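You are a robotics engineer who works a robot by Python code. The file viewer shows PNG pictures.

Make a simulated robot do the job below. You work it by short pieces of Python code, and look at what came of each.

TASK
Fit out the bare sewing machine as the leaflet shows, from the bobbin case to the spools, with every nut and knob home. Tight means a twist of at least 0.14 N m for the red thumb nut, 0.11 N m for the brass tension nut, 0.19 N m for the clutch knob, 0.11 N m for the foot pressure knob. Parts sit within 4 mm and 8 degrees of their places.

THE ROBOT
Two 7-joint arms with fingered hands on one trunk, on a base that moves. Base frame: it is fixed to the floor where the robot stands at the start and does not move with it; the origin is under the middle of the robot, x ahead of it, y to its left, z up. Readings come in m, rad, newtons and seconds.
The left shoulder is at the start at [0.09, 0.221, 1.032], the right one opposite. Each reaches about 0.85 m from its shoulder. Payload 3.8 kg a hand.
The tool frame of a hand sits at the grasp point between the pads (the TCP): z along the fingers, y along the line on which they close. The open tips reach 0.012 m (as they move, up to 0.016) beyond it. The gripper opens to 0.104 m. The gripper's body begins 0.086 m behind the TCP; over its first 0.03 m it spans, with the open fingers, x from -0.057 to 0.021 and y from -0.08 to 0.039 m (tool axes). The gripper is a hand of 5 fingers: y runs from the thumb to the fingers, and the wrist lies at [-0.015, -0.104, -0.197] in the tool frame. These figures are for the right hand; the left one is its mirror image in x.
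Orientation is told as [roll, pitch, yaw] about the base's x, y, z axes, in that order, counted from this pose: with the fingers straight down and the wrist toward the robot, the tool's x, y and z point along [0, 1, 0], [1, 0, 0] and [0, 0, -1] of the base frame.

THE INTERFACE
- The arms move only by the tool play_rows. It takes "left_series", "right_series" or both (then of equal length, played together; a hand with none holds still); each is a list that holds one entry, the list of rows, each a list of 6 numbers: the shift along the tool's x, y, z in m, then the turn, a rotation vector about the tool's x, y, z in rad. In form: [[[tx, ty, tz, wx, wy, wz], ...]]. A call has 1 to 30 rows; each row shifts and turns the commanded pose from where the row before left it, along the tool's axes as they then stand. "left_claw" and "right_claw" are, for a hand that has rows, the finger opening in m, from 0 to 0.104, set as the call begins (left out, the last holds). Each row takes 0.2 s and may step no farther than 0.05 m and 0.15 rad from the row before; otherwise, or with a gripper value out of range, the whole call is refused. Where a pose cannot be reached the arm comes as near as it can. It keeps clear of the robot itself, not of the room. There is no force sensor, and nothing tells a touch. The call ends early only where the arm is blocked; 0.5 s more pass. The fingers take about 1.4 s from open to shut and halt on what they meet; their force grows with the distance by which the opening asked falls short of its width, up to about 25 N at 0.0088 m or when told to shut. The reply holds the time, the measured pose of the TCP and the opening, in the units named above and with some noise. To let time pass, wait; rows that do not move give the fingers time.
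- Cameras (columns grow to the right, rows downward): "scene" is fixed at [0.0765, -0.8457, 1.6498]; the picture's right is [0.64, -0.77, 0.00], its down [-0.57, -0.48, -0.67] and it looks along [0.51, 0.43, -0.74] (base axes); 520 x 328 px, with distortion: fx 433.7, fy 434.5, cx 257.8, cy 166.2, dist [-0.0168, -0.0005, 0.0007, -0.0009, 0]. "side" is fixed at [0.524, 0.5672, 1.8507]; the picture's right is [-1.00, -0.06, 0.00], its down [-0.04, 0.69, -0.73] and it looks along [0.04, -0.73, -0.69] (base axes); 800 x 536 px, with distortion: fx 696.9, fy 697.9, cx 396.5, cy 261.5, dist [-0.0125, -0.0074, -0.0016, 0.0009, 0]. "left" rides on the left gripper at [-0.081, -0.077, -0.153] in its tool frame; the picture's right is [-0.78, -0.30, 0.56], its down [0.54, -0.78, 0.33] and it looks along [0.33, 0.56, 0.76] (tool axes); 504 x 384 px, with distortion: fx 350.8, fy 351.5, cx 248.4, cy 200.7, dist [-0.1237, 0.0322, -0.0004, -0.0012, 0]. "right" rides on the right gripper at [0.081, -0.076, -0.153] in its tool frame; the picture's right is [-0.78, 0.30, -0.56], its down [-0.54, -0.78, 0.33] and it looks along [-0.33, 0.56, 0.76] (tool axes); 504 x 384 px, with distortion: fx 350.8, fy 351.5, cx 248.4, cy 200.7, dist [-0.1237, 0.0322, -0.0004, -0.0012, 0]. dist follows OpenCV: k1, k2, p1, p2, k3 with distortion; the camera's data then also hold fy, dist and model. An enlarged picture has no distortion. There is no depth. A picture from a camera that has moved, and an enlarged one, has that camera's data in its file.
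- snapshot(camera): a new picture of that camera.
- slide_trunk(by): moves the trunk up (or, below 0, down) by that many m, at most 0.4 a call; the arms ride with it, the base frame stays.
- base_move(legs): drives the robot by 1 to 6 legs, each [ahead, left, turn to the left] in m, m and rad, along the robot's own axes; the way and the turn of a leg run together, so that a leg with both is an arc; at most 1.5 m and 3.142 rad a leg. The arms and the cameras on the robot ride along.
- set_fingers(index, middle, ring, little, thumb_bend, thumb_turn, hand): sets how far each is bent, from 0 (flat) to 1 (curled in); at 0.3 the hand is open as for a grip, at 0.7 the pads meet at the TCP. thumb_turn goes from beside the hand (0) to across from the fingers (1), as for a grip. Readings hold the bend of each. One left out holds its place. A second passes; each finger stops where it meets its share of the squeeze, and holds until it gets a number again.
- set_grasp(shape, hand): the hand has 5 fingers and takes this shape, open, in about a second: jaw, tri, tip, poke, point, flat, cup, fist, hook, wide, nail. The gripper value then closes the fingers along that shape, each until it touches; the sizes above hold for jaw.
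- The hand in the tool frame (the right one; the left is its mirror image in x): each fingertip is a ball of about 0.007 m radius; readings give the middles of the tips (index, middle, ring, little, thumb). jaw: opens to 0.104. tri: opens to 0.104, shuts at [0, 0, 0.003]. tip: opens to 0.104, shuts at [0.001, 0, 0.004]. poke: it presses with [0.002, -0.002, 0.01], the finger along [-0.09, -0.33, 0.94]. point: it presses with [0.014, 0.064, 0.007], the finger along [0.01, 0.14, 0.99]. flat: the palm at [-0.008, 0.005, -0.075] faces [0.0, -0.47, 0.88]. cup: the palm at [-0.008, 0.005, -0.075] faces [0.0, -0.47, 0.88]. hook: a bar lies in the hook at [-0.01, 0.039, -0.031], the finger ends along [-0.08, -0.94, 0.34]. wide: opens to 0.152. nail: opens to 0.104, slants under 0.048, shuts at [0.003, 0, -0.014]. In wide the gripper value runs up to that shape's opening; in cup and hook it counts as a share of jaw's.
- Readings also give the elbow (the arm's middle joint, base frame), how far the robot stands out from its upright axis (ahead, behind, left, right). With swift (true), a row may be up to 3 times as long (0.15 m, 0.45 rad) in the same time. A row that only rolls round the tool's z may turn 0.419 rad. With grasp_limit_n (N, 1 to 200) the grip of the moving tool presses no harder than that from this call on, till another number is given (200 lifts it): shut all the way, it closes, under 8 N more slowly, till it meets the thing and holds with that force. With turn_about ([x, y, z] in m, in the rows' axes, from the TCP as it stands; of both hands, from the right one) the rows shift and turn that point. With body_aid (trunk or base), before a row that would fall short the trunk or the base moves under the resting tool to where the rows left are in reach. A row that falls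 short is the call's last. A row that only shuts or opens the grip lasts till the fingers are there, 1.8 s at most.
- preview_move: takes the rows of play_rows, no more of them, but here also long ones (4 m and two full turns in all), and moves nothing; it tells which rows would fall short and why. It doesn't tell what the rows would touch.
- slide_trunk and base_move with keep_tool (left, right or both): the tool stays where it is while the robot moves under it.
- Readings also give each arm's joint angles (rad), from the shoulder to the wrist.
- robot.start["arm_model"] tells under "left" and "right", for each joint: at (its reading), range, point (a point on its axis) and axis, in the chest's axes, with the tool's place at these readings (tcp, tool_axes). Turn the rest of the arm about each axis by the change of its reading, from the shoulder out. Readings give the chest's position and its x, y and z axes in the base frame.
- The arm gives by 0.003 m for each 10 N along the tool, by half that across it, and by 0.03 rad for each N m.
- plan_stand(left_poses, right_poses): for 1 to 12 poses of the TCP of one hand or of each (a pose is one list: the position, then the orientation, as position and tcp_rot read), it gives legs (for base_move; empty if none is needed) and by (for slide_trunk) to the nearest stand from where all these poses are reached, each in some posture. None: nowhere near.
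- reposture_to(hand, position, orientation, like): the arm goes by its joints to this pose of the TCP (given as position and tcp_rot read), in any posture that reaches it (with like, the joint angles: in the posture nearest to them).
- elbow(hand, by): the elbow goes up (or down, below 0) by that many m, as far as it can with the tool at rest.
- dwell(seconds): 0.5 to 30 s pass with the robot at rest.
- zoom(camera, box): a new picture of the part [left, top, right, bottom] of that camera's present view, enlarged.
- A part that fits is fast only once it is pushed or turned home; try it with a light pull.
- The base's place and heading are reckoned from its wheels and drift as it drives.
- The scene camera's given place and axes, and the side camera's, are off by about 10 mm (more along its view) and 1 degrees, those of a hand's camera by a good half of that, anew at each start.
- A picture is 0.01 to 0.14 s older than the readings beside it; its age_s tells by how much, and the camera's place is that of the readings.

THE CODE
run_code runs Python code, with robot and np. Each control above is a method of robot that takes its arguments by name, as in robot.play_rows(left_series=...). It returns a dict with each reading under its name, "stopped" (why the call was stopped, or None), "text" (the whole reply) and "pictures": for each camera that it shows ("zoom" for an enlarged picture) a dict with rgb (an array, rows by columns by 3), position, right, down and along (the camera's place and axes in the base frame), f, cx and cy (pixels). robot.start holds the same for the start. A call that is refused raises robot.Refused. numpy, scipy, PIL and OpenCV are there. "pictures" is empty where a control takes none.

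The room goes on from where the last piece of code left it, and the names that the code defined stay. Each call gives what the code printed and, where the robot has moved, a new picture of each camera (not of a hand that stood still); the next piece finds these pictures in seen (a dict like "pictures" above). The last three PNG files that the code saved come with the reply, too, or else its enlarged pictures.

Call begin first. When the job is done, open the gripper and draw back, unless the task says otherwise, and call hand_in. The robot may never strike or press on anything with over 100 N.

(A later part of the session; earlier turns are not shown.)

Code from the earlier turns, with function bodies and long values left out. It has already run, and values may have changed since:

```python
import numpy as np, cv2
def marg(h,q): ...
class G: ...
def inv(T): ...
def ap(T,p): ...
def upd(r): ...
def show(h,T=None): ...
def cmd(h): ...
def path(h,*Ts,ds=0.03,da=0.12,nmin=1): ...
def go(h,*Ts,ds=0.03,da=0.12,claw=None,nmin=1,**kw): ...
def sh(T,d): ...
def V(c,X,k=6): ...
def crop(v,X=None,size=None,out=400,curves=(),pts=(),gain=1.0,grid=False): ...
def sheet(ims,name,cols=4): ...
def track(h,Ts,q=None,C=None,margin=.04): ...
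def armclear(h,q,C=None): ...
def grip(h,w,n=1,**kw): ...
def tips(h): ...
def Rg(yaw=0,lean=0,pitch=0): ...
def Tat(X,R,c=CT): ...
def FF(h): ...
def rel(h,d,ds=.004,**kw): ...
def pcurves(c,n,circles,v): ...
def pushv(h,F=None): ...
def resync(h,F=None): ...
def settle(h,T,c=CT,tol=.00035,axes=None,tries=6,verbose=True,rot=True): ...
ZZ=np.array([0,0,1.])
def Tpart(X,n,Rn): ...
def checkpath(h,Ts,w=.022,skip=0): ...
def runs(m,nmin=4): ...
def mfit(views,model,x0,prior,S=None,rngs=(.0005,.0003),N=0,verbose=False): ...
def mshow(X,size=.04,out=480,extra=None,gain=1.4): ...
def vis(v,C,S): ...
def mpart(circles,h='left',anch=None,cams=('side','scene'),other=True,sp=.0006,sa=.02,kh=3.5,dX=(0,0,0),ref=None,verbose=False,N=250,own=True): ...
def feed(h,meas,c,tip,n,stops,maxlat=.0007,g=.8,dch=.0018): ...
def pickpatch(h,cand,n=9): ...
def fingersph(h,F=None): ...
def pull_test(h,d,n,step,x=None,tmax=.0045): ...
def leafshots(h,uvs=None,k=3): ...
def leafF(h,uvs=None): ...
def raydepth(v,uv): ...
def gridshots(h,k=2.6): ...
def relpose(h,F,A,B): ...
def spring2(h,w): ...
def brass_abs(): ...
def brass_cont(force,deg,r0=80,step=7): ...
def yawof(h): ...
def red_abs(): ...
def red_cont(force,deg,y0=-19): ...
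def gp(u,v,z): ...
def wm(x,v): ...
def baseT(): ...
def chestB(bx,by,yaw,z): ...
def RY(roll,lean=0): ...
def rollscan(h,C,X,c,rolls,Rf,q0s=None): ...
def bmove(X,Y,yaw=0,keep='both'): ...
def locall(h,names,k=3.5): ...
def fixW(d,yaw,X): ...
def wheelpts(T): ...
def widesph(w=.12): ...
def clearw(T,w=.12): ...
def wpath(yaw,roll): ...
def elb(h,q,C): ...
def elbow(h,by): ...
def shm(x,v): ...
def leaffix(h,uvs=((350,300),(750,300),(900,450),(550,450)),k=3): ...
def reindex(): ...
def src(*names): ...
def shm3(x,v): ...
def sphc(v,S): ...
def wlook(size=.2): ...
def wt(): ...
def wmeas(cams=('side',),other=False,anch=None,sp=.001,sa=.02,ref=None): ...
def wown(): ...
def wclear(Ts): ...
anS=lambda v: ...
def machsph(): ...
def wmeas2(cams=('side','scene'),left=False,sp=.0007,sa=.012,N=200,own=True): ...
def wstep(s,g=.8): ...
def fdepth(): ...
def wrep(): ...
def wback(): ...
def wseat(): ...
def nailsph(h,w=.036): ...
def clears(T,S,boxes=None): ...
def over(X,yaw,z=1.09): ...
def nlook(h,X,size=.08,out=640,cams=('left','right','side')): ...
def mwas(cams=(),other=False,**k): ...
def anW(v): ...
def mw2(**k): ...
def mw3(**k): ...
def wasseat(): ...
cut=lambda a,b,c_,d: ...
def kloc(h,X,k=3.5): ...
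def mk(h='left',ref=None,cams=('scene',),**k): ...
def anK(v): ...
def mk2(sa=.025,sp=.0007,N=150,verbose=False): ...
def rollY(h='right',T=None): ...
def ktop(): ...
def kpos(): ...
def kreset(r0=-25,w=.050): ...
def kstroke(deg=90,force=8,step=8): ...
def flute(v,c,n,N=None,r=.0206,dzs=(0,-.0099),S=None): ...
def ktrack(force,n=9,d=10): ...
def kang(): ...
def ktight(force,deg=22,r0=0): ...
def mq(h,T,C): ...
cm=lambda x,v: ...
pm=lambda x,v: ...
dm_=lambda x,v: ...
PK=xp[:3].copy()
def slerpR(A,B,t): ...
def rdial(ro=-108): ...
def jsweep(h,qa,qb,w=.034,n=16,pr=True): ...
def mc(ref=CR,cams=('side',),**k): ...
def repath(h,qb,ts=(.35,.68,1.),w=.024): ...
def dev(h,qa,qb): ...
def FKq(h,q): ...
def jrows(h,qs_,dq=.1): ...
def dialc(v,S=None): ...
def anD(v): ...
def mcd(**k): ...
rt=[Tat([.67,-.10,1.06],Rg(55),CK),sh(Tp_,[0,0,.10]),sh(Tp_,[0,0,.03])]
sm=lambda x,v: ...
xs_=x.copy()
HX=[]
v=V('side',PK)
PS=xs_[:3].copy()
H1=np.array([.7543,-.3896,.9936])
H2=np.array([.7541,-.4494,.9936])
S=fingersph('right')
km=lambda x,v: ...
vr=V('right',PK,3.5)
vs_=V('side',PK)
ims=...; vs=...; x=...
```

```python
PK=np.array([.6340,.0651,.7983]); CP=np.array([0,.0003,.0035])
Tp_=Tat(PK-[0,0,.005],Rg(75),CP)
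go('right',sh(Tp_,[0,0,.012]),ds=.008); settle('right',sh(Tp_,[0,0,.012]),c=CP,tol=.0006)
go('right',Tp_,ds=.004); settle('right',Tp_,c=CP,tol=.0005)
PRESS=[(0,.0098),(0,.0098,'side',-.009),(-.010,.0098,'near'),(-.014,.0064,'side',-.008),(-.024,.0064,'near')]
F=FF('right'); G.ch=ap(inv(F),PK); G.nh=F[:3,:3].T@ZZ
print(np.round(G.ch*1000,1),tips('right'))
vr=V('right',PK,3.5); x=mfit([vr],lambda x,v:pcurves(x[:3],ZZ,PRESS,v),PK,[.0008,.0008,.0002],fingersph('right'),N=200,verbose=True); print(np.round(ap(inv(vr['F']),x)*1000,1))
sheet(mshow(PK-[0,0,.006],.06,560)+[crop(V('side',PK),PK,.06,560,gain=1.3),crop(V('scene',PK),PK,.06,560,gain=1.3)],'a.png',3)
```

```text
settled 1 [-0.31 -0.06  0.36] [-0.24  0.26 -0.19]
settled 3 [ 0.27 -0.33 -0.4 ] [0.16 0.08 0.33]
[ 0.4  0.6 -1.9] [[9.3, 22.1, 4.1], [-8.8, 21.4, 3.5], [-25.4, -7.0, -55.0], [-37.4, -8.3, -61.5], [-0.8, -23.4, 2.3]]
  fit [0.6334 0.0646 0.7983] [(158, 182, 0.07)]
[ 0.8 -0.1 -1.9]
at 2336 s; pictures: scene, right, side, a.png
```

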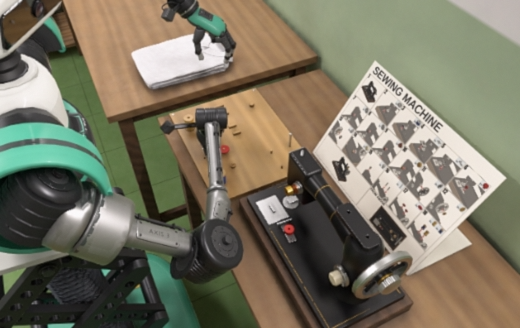

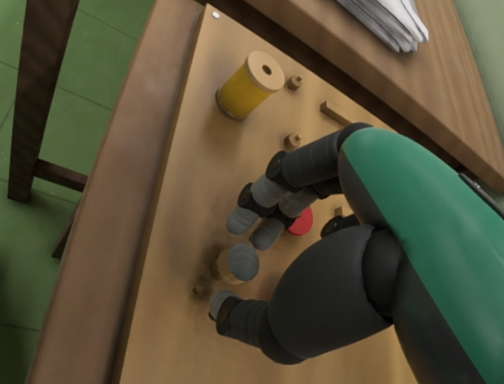

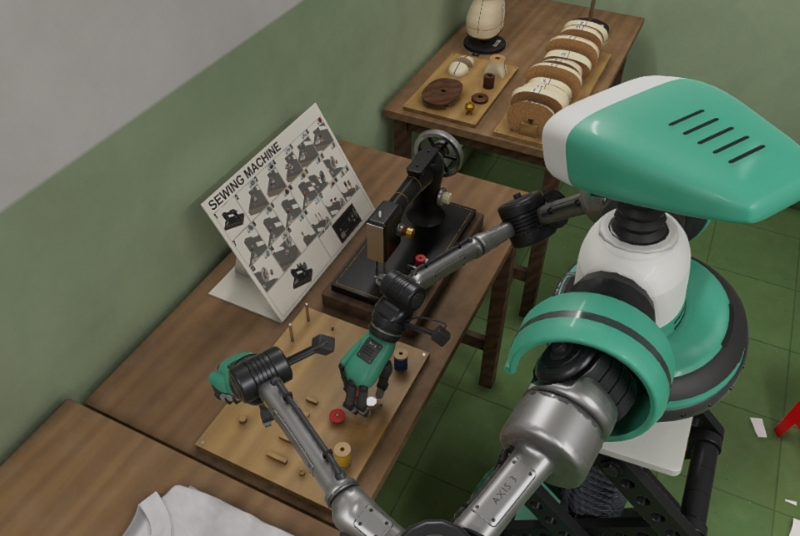

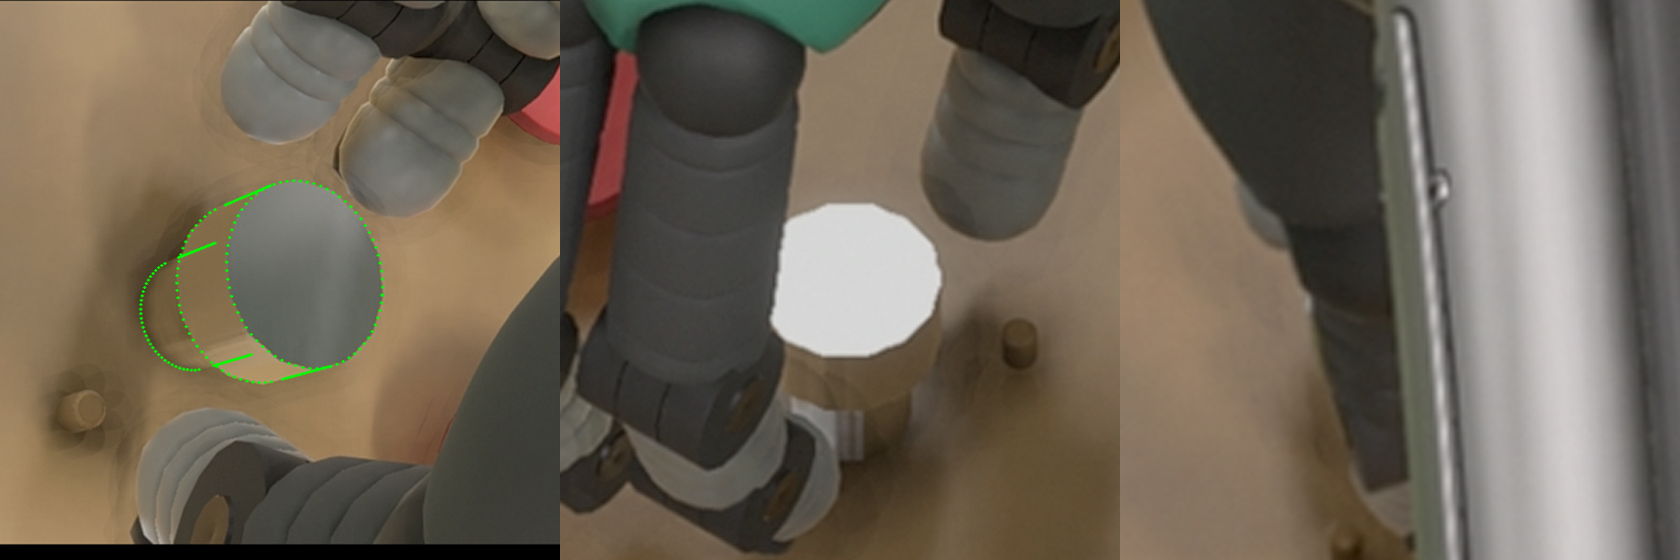

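```python
grip('right',0.0,grasp_limit_n=6); upd(robot.dwell(seconds=.5))
print(show('right'),tips('right'))
G.ch=np.array([.0005,0,-.0019])
c,n=mpart(PRESS,'right',None,cams=(),other=False,ref=PK,sa=.02)
sheet(mshow(PK-[0,0,.006],.06,560)+[crop(V('side',PK),PK,.06,560,gain=1.3)],'a.png',3)
```

```text
right p=[0.6341 0.0645 0.7975] rpy=[ 0.1 -0.2 75.4] w=0.0127 q=[ 0.91  0.3  -1.25  1.71  0.9  -1.04 -0.09] [[8.9, 13.1, 4.6], [-8.8, 13.1, 3.8], [-25.0, -6.8, -61.2], [-34.5, -8.0, -67.4], [-0.3, -15.1, 2.8]]
  rel [ 0.25  0.59 -0.62] n [-0.009  0.042  0.999] inhand [ 0.4  0.8 -1.2] 0.0127
at 2338 s; pictures: scene, right, side, a.png
```

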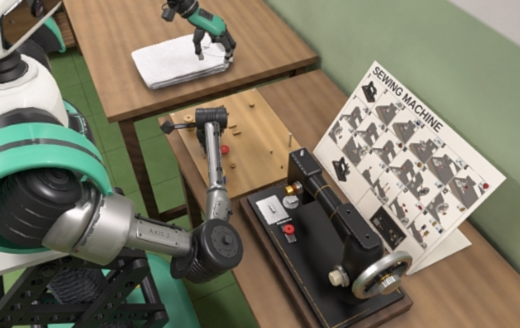

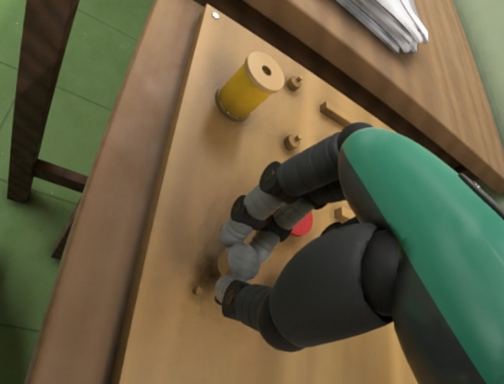

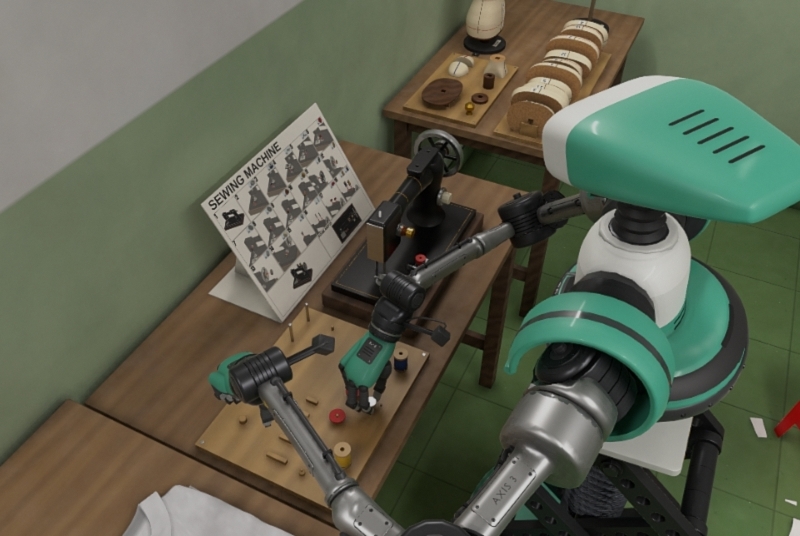

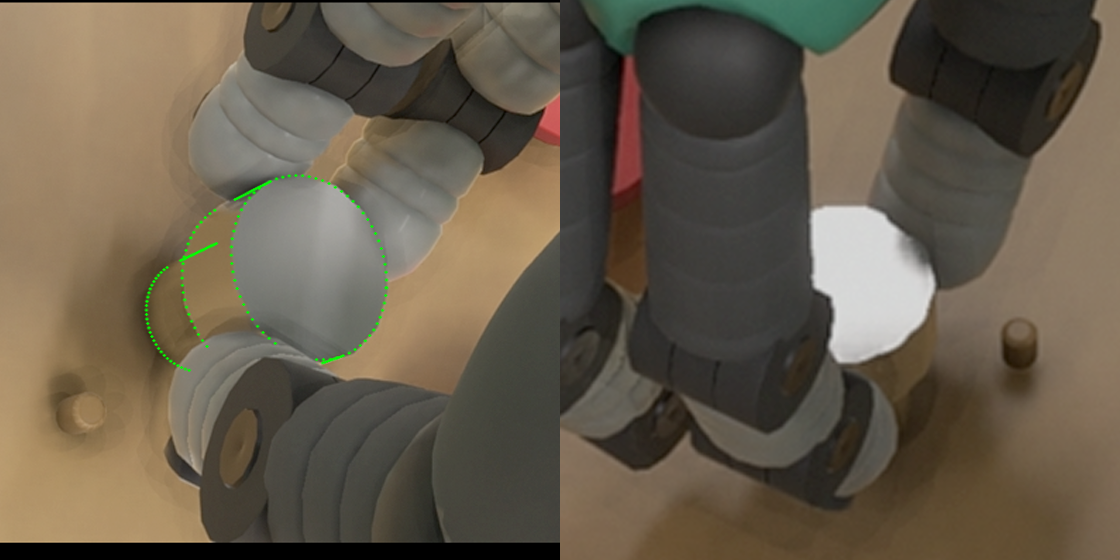

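```python
rel('right',[0,0,.005],ds=.002); upd(robot.dwell(seconds=1.5))
c,n=mpart(PRESS,'right',None,cams=(),other=False,ref=PK,sa=.02); print(tips('right')); ims=mshow(c-[0,0,.006],.06,480)
ch0=G.ch.copy()
upd(robot.dwell(seconds=3))
c,n=mpart(PRESS,'right',None,cams=(),other=False,ref=PK,sa=.02); print(tips('right')); ims+=mshow(c-[0,0,.006],.06,480)
if np.linalg.norm(G.ch-ch0)<.001:
    rel('right',[0,0,.03],ds=.008)
    c,n=mpart(PRESS,'right',None,cams=('side',),other=False,ref=PK,sa=.02); print(tips('right')); ims+=mshow(c-[0,0,.006],.06,480)
sheet(ims,'a.png',4)
Tq=Tpart(PS+[0,0,.024+.02],ZZ,Rg(75))
rt=[sh(cmd('right'),[0,0,.10]),Tat([.67,-.08,1.06],Rg(75),CP),sh(Tq,[0,0,.02]),Tq]
checkpath('right',rt,.013)
for yw in (110,100,90,60,30,0,-20,-30):
    qs=track('right',path('right',*rt[:-1],Tat(PS+[0,0,.03],Rg(75),CP),Tat(PS+[0,0,.007],Rg(yw),CP))); print(yw,None if qs is None else (round(marg('right',qs[-1]),2),np.round(qs[-1],2),round(armclear('right',qs[-1]),3)))
```

```text
rel [0.3  1.09 5.08] n [-0.043  0.005  0.999] inhand [ 0.4  0.8 -1.1] 0.0124
[[8.9, 13.1, 4.6], [-7.4, 12.6, 3.4], [-25.5, -4.1, -64.9], [-37.0, -4.7, -69.6], [0.2, -14.3, 2.8]]
  rel [0.94 2.01 5.35] n [-0.026  0.035  0.999] inhand [ 0.   1.8 -1.3] 0.0132
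[[8.9, 13.1, 4.6], [-9.1, 14.4, 2.8], [-25.5, -4.1, -64.9], [-37.0, -4.7, -69.6], [-0.3, -13.8, 3.0]]
marg 0.41 clear (0.0317, [0, -13, 4]) arm 0.117 hh 0.116 [ 1.16  0.75 -0.65  1.63  1.62 -1.57 -0.58]
110 (np.float64(0.18), array([ 1.25,  0.59, -0.75,  1.35,  1.71, -1.82, -1.21]), np.float64(0.12))
100 (np.float64(0.28), array([ 1.2 ,  0.64, -0.72,  1.44,  1.69, -1.73, -1.04]), np.float64(0.123))
90 (np.float64(0.37), array([ 1.16,  0.69, -0.7 ,  1.53,  1.65, -1.64, -0.88]), np.float64(0.127))
60 (np.float64(0.59), array([ 1.07,  0.83, -0.68,  1.8 ,  1.43, -1.41, -0.31]), np.float64(0.149))
30 (np.float64(0.52), array([ 1.05,  0.88, -0.73,  1.99,  1.1 , -1.4 ,  0.33]), np.float64(0.164))
0 (np.float64(0.36), array([ 1.1 ,  0.79, -0.82,  2.06,  0.79, -1.65,  0.91]), np.float64(0.16))
-20 (np.float64(0.13), array([ 1.15,  0.69, -0.88,  2.03,  0.64, -1.88,  1.22]), np.float64(0.144))
-30 (np.float64(0.04), array([ 1.23,  0.66, -0.97,  1.99,  0.64, -1.97,  1.4 ]), np.float64(0.14))
at 2344 s; pictures: scene, right, side, a.png
```

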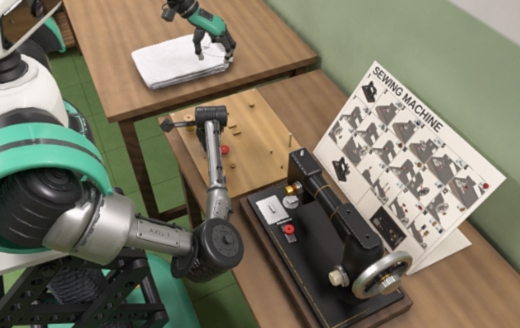

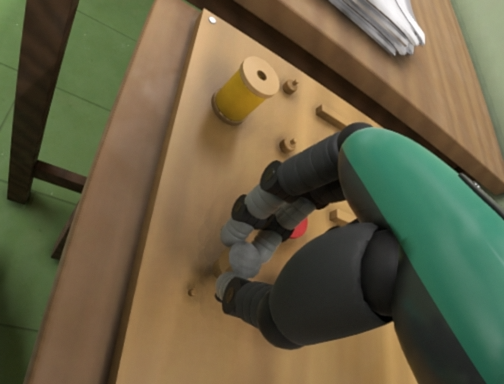

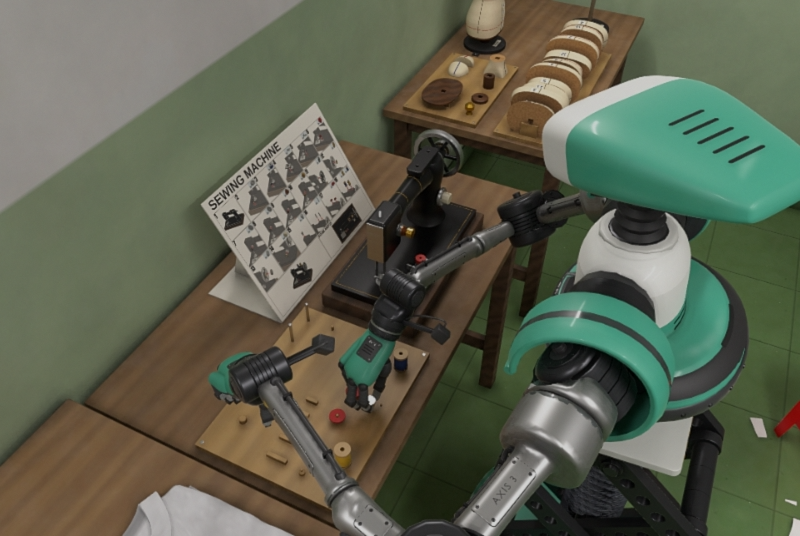

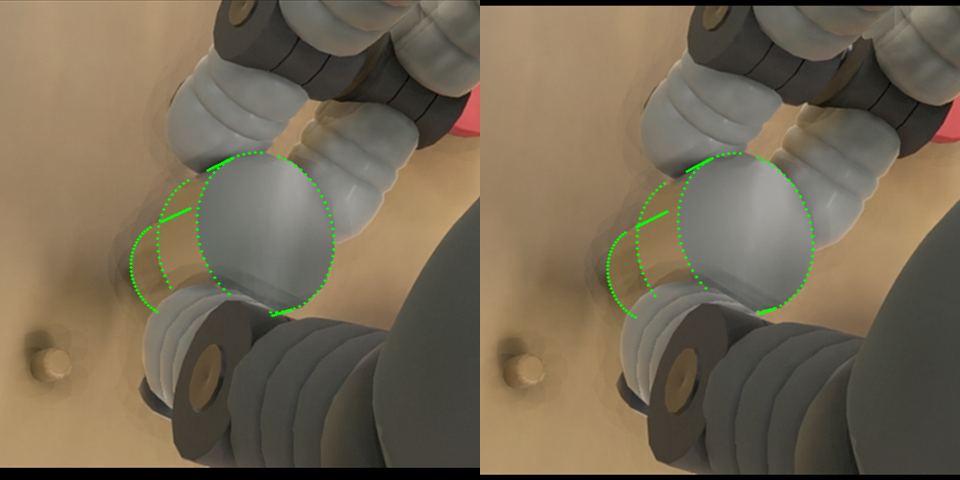

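```python
ims=[]
for k in range(4):
    upd(robot.dwell(seconds=2))
    c,n=mpart(PRESS,'right',None,cams=(),other=False,ref=PK,sa=.02,N=100); print(tips('right')); ims+=mshow(ap(FF('right'),[0,0,.004]),.06,480)
sheet(ims,'a.png',4)
```

```text
rel [0.73 1.62 5.37] n [-0.017  0.025  1.   ] inhand [ 0.1  1.4 -1.3] 0.0132
[[8.9, 13.1, 4.6], [-7.9, 13.9, 2.5], [-25.5, -4.1, -64.9], [-37.0, -4.7, -69.6], [-0.6, -14.4, 2.5]]
  rel [0.78 1.21 4.99] n [-0.022  0.014  1.   ] inhand [ 0.  1. -1.] 0.0132
[[8.9, 13.1, 4.6], [-6.9, 12.9, 3.4], [-25.5, -4.1, -64.9], [-37.0, -4.7, -69.6], [0.9, -14.4, 3.6]]
  rel [1.32 1.06 4.95] n [0.021 0.03  0.999] inhand [-0.5  1.  -0.9] 0.0114
[[8.9, 13.1, 4.6], [-9.3, 13.3, 4.5], [-25.5, -4.1, -64.9], [-37.0, -4.7, -69.6], [-0.3, -13.7, 2.9]]
  rel [1.38 1.11 4.77] n [0.02  0.032 0.999] inhand [-0.6  1.1 -0.7] 0.0113
[[8.9, 13.1, 4.6], [-9.3, 13.3, 4.5], [-25.5, -4.1, -64.9], [-37.0, -4.7, -69.6], [-0.3, -13.7, 2.9]]
at 2352 s; pictures: scene, side, a.png
```

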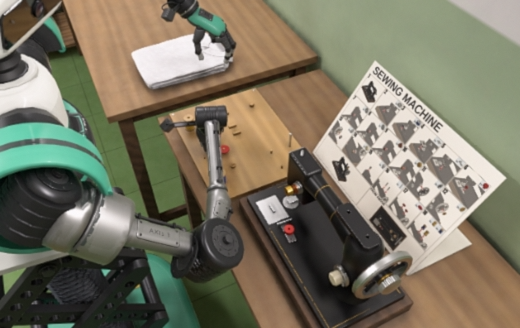

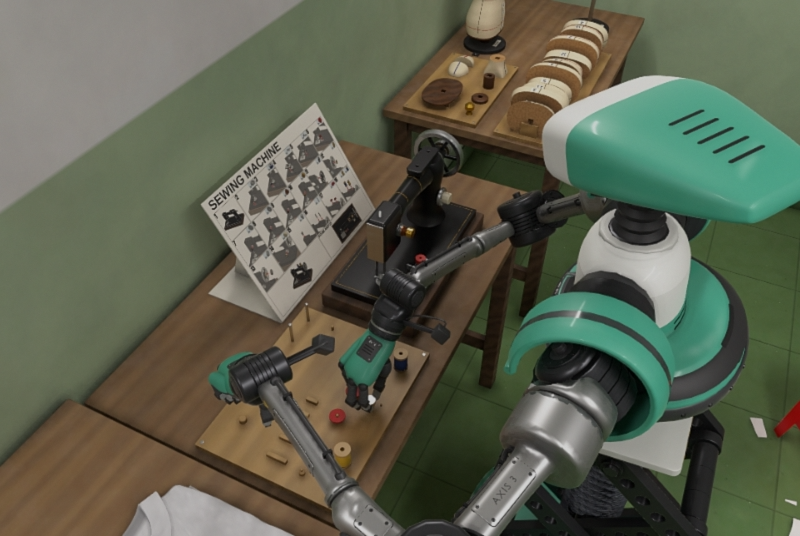

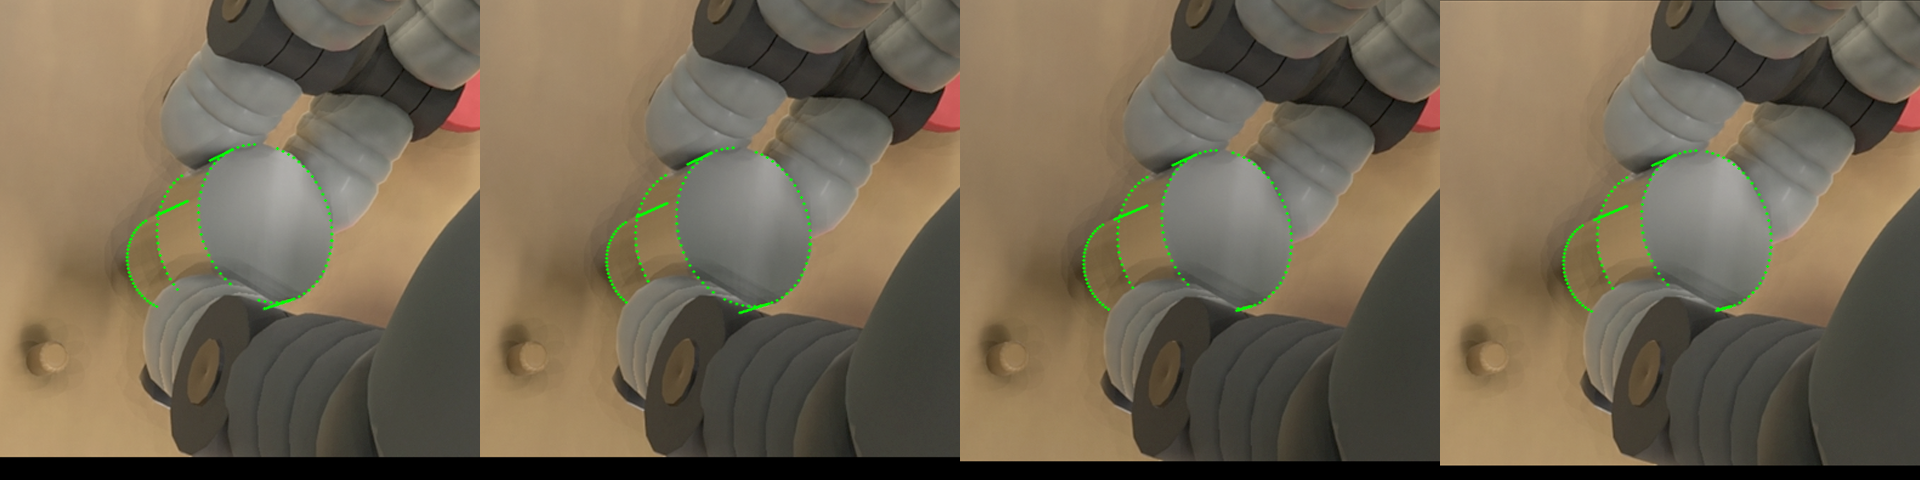

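```python
ims=[]
for k in range(4):
    upd(robot.dwell(seconds=2.5))
    c,n=mpart(PRESS,'right',None,cams=('side',) if k==3 else (),other=False,ref=PK,sa=.02,N=100); print(tips('right')); ims+=mshow(ap(FF('right'),[0,0,.004]),.06,400)
sheet(ims,'a.png',5)
```

```text
rel [0.44 0.54 5.18] n [-0.013  0.021  1.   ] inhand [ 0.2  0.3 -1.2] 0.0113
[[8.9, 11.7, 3.8], [-7.9, 12.7, 3.7], [-25.5, -4.1, -64.9], [-37.0, -4.7, -69.6], [0.1, -15.2, 2.6]]
  rel [0.41 0.49 5.24] n [-0.012  0.02   1.   ] inhand [ 0.2  0.2 -1.2] 0.0113
[[8.9, 11.7, 3.8], [-7.9, 12.7, 3.7], [-25.5, -4.1, -64.9], [-37.0, -4.7, -69.6], [0.1, -15.2, 2.6]]
  rel [0.44 0.48 5.21] n [-0.012  0.02   1.   ] inhand [ 0.2  0.2 -1.2] 0.0113
[[8.9, 11.7, 3.8], [-7.9, 12.7, 3.7], [-25.5, -4.1, -64.9], [-37.0, -4.7, -69.6], [0.1, -15.2, 2.6]]
  rel [0.8  0.72 4.51] n [-0.013  0.018  1.   ] inhand [-0.2  0.5 -0.5] 0.0113
[[8.9, 11.7, 3.8], [-7.9, 12.7, 3.7], [-25.5, -4.1, -64.9], [-37.0, -4.7, -69.6], [0.1, -15.2, 2.6]]
at 2362 s; pictures: scene, side, a.png
```

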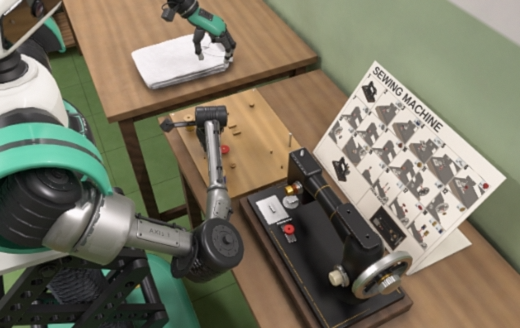

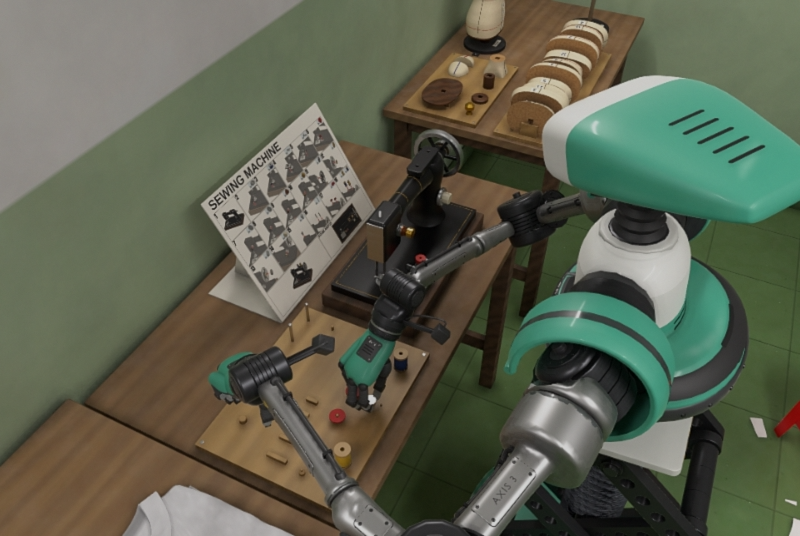

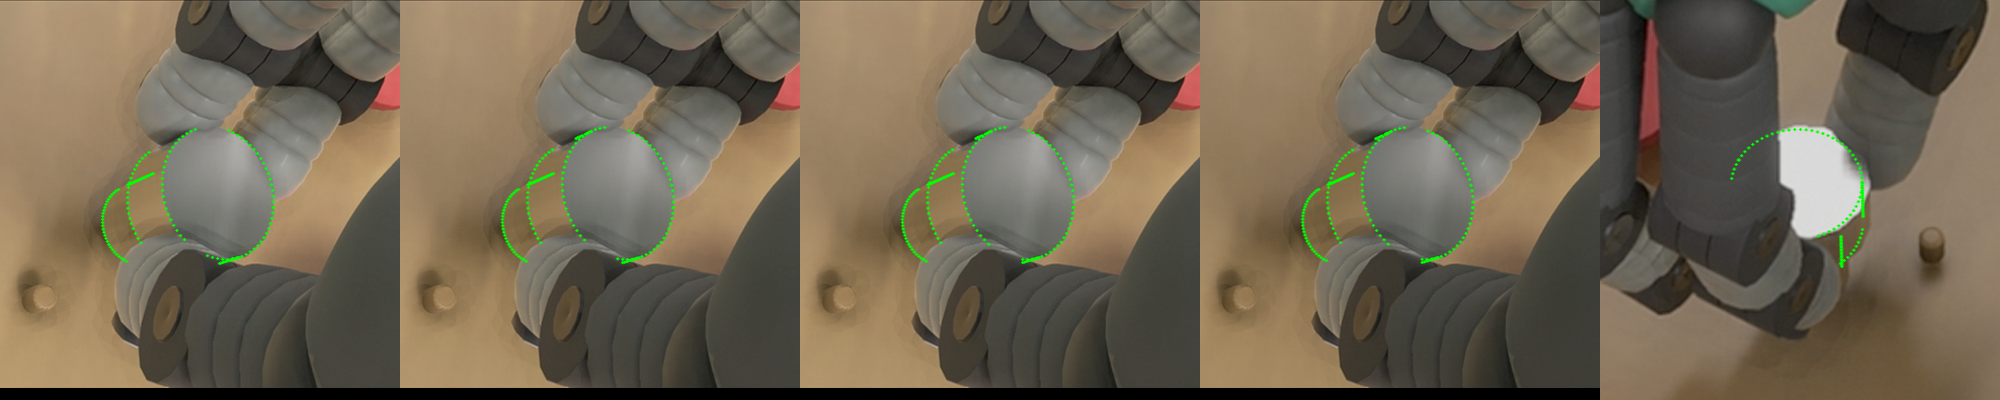

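```python
G.ch=np.array([.0002,.0002,-.0012])
Tq=Tpart(PS+[0,0,.024+.015],ZZ,Rg(60))
rt=[sh(cmd('right'),[0,0,.10]),Tat([.67,-.08,1.06],Rg(70),CP),sh(Tq,[0,0,.02]),Tq]
checkpath('right',rt,.013)
rel('right',[0,0,.02],ds=.006)
go('right',*rt,ds=.02)
print(show('right'),tips('right'))
c=ap(FF('right'),G.ch); X=c-[0,0,.025]
sheet([crop(V('right',X,2.5),X,.09,600,gain=1.3,pts=[PS,c]),crop(V('side',X),X,.09,600,gain=1.3,pts=[PS,c]),crop(V('scene',X),X,.09,600,gain=1.3,pts=[PS,c])],'a.png',3)
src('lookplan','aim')
```

```text
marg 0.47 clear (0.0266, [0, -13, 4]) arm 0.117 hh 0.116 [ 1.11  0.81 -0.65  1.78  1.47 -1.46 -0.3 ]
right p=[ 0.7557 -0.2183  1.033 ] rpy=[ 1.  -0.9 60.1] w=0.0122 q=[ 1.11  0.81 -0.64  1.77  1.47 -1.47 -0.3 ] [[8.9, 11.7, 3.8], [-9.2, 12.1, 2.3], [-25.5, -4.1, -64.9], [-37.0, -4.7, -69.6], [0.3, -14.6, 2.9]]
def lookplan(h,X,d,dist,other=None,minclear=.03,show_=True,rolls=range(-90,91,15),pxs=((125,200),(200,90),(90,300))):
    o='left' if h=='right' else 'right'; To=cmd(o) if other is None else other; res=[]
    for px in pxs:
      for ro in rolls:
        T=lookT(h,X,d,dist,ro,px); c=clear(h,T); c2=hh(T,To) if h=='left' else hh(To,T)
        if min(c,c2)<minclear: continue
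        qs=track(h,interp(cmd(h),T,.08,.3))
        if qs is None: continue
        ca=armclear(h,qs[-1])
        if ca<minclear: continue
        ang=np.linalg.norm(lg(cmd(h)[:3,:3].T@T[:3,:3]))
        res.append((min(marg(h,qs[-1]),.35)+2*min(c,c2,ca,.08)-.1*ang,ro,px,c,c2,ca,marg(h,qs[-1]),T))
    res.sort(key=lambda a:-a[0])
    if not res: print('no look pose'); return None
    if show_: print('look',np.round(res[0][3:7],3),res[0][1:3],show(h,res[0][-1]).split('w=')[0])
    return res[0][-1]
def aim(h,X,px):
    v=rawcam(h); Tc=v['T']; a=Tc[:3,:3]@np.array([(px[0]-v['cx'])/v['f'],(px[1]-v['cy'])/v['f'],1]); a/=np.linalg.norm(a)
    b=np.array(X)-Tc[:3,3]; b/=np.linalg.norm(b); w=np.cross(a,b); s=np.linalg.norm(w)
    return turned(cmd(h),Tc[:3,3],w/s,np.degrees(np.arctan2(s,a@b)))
at 2368 s; pictures: scene, right, side, a.png
```

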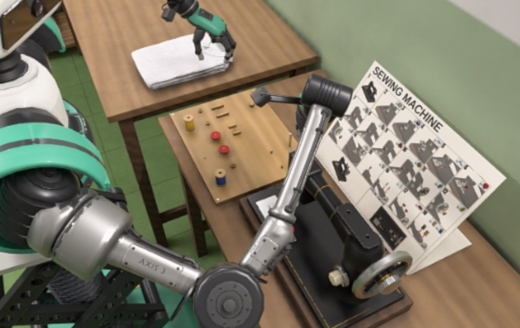

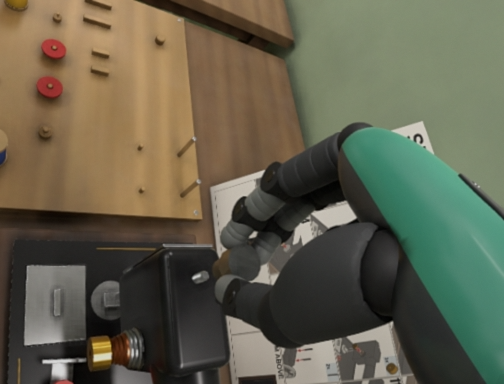

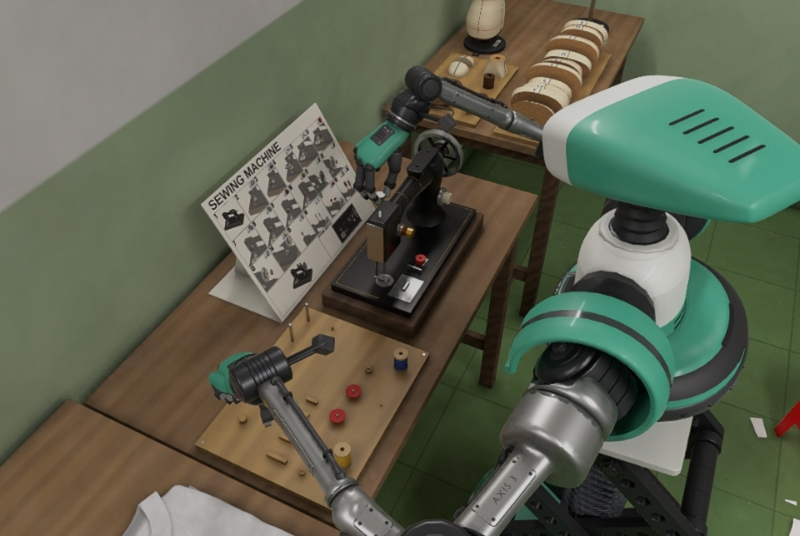

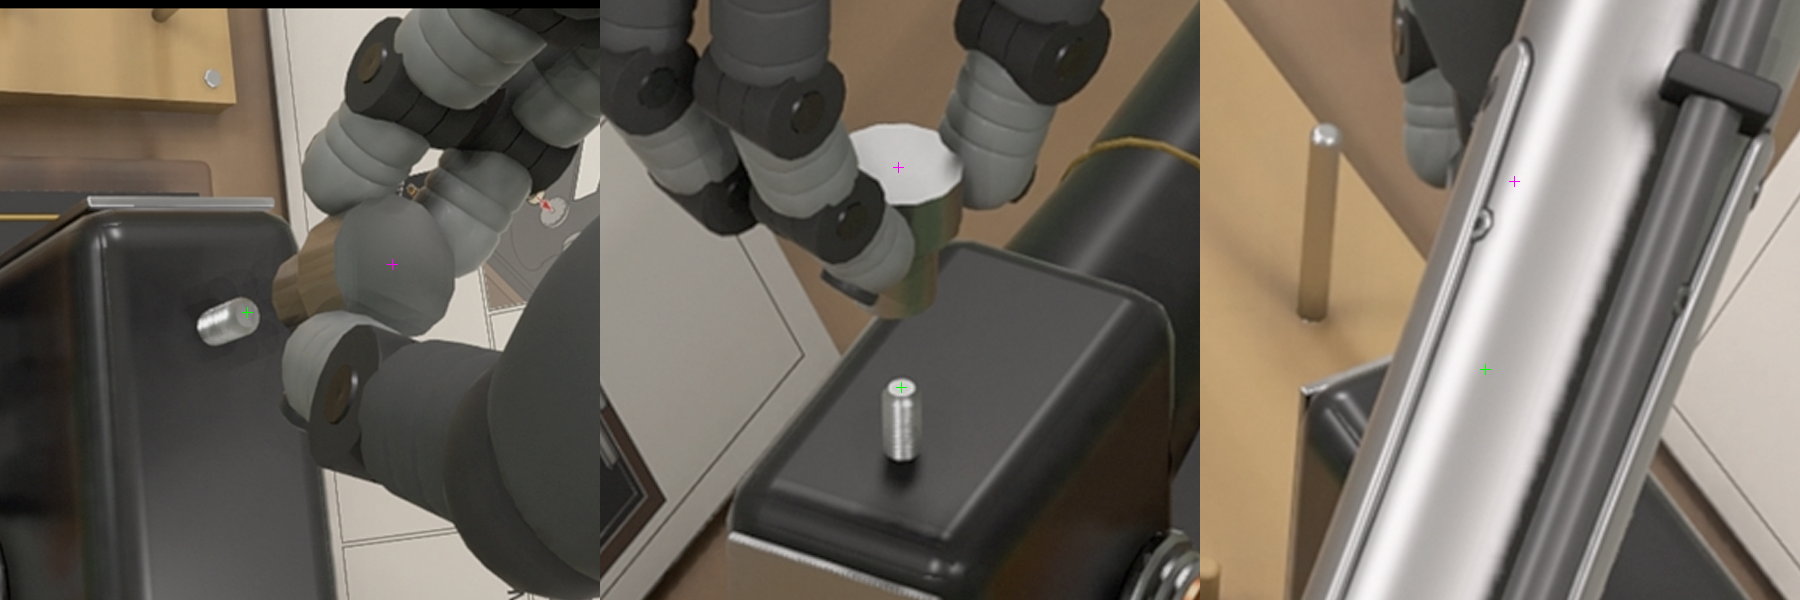

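```python
STUD=[(0,.002),(-.0015,.003,'side',-.009),(-.0116,.003,'near')]
def anP(v):
    S=fingersph('right'); c=ap(FF('right'),G.ch); S=np.vstack([S,[np.r_[c-ZZ*.005,.011],np.r_[c-ZZ*.012,.008],np.r_[c-ZZ*.019,.008]]])
    return [C[i:j] for C in pcurves(PS,ZZ,STUD,v) for i,j in runs(vis(v,C,S))]
def mpk(**k):
    c,n=mpart(PRESS,'right',anP,cams=('side',),other=False,ref=PS,kh=3,N=200,sa=.02,**k); print('      mouth',np.round((c-n*.024-PS)*1000,2)); return c
go('right',Tpart(PS+[0,0,.024+.010],ZZ,Rg(42)),ds=.004,da=.06)
c=mpk(verbose=True); print(tips('right'))
sheet(mshow(PS+[0,0,.012],.06,700,extra=anP),'a.png')
```

```text
anch right [-0.12  0.39 -0.08] 117 119
  fit [ 0.7547 -0.2167  1.03   -0.0003  0.    ] [(87, 122, 0.09), (93, 108, 0.05)]
  rel [-0.02  0.1  35.78] n [-0.016  0.001  1.   ] inhand [ 0.1  0.2 -2.3] 0.0132
      mouth [ 0.36  0.08 11.78]
[[8.9, 11.7, 3.8], [-9.2, 12.1, 2.3], [-25.1, -5.2, -64.4], [-37.0, -4.7, -69.6], [0.3, -14.6, 2.9]]
at 2370 s; pictures: scene, right, side, a.png
```

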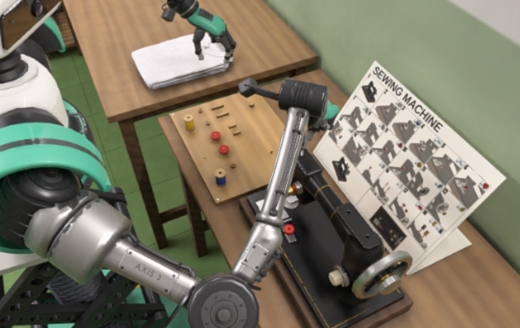

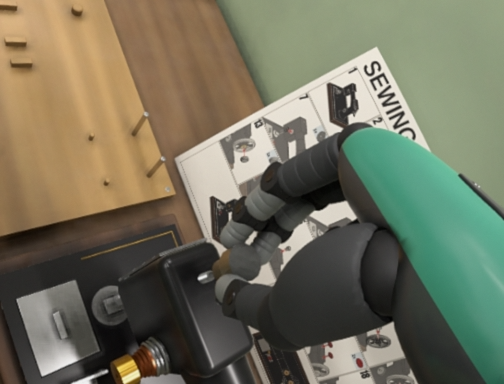

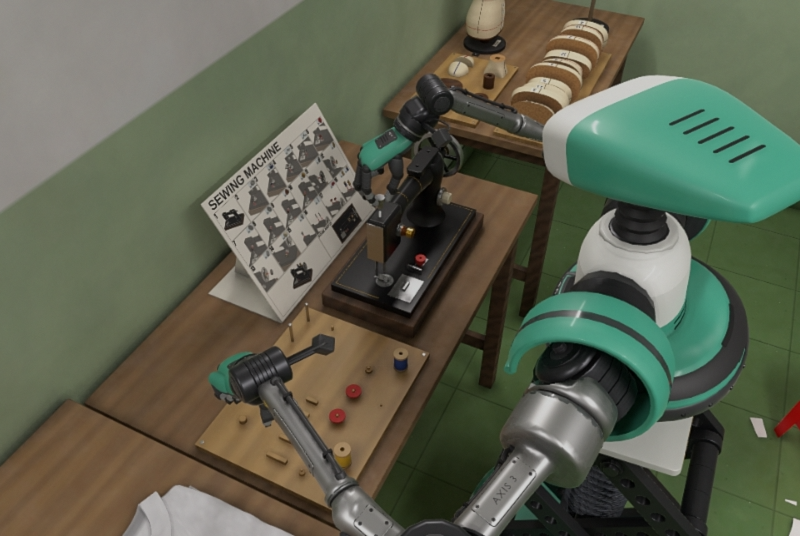

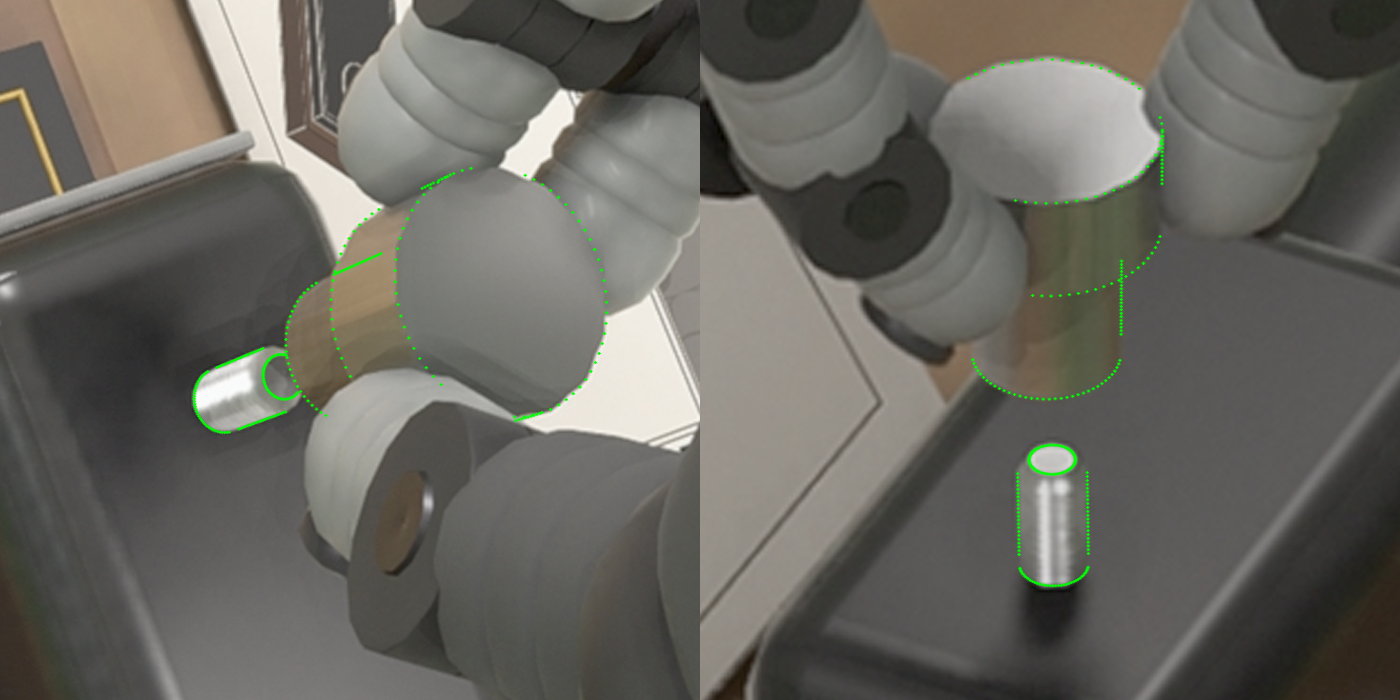

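```python
c,ok=feed('right',mpk,c,PS+ZZ*.024,ZZ,[.005,.002,-.001,-.003]); print(ok,np.round(pushv('right')*1000,1),tips('right'))
sheet(mshow(PS+[0,0,.008],.06,700,extra=anP),'a.png')
```

```text
rel [ 1.    0.09 28.56] n [-0.007 -0.004  1.   ] inhand [-0.2  0.3 -2. ] 0.0132
      mouth [1.16 0.19 4.56]
  rel [-0.16  0.13 27.89] n [-0.005 -0.002  1.   ] inhand [-0.   0.2 -2.2] 0.0132
      mouth [-0.05  0.17  3.89]
  rel [ 0.17  0.45 26.08] n [-0.006 -0.003  1.   ] inhand [-0.1  0.2 -2.2] 0.0132
      mouth [0.31 0.52 2.08]
  rel [-0.84 -0.55 24.33] n [-0.008 -0.01   1.   ] inhand [-0.1  0.4 -2.4] 0.0132
      mouth [-0.63 -0.31  0.33]
  rel [ 0.45  0.   23.9 ] n [-0.007 -0.001  1.   ] inhand [ 0.3  0.  -2.8] 0.0132
      mouth [ 0.6   0.02 -0.1 ]
  rel [-0.14 -0.74 19.96] n [-0.003 -0.01   1.   ] inhand [ 0.1  0.1 -2.5] 0.0132
      mouth [-0.07 -0.51 -4.03]
True [-0.1  1.4  0.6] [[8.9, 11.7, 3.8], [-9.2, 12.1, 2.3], [-25.1, -5.2, -64.4], [-37.0, -4.7, -69.6], [0.3, -14.6, 2.9]]
at 2374 s; pictures: scene, right, side, a.png
```

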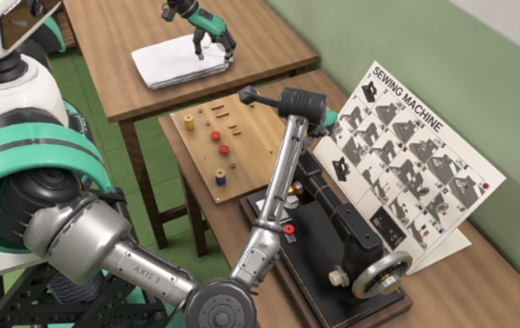

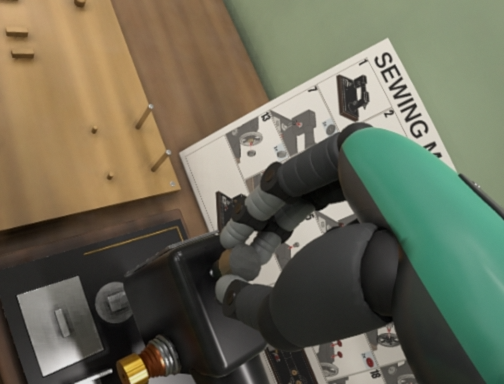

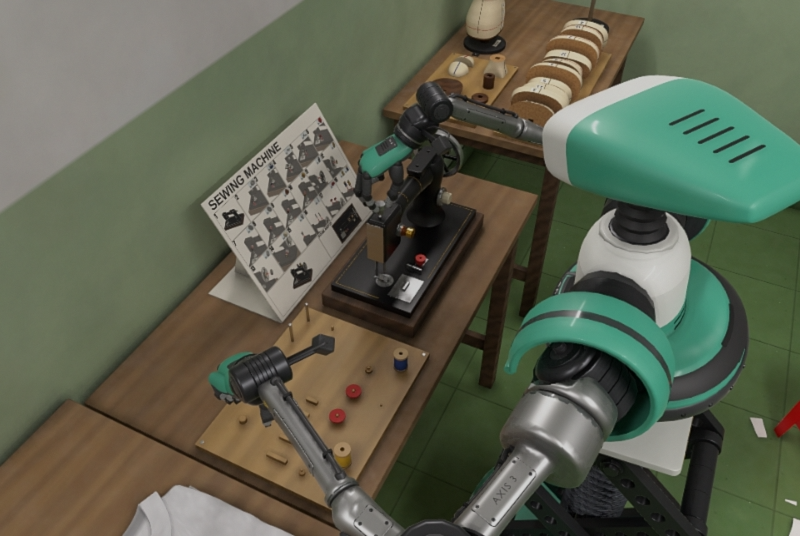

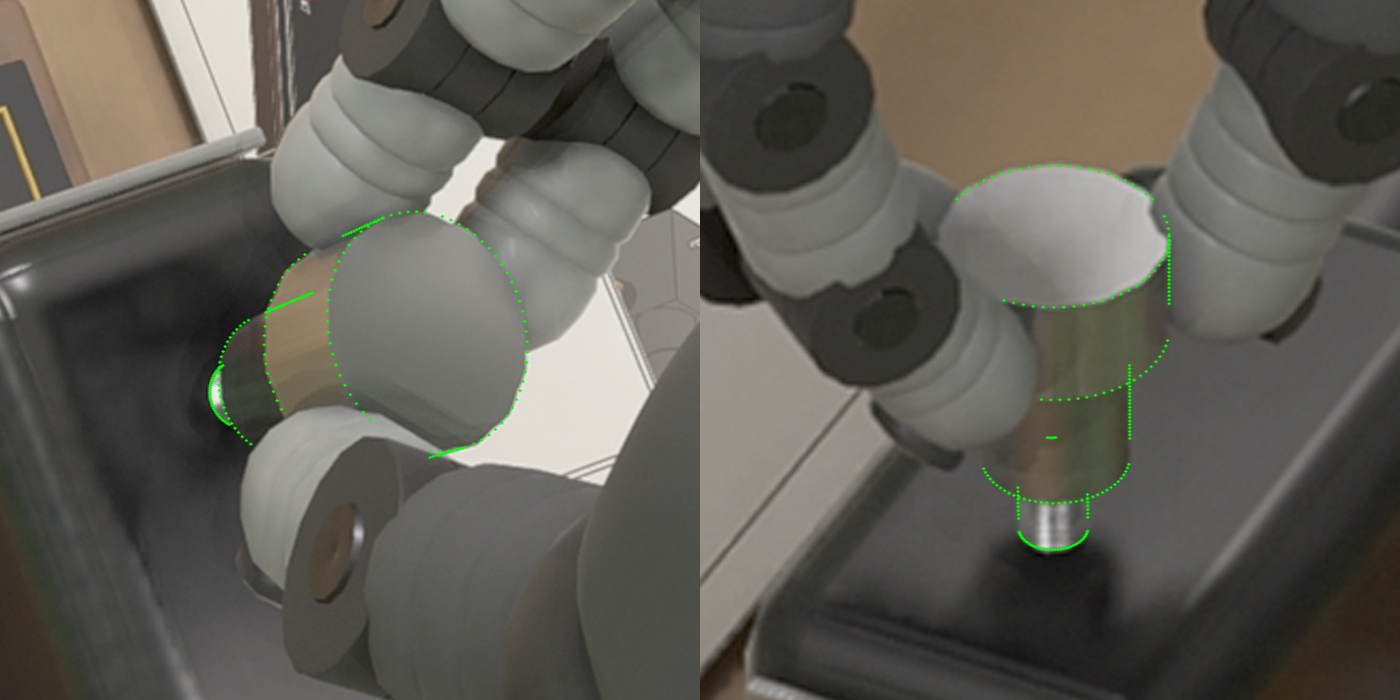

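```python
resync('right')
for k in range(5):
    z0=c[2]; rel('right',[0,0,-.0015],ds=.001); c=mpk(); pv=pushv('right'); print('   push',np.round(pv*1000,1))
    if pv[2]<-.0013 or c[2]-PS[2]-.024<-.011: break
print(tips('right'))
sheet(mshow(PS+[0,0,.004],.06,700,extra=anP),'a.png'); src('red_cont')
```

```text
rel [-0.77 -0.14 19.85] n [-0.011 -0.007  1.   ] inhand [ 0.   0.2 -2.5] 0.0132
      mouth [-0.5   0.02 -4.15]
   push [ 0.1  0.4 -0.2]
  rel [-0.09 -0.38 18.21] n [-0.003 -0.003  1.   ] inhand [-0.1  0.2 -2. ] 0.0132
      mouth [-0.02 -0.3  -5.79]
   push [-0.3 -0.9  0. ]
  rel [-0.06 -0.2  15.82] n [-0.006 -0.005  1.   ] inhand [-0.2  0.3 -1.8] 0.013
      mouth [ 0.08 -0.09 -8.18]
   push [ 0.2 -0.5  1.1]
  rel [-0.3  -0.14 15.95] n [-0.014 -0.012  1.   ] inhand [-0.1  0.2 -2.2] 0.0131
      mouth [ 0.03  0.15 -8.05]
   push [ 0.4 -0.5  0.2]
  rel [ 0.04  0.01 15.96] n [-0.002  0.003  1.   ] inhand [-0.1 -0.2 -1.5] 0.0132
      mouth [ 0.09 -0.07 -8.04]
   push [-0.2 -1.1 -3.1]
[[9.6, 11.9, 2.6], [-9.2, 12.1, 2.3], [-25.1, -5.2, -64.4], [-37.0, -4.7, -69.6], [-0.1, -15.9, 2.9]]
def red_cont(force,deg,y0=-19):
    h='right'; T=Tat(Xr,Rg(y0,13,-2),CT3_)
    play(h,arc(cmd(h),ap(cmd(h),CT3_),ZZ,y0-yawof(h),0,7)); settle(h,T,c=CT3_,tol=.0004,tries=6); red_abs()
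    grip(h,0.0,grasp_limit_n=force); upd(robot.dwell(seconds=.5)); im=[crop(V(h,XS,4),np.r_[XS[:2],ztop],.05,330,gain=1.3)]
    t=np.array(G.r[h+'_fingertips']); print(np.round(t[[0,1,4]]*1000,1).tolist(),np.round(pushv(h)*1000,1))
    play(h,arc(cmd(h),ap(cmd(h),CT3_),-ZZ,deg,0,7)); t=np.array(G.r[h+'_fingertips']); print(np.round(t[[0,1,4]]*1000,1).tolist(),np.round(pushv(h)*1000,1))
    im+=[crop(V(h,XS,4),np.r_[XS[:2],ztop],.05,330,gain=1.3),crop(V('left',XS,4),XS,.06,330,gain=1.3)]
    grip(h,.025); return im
at 2377 s; pictures: scene, right, side, a.png
```

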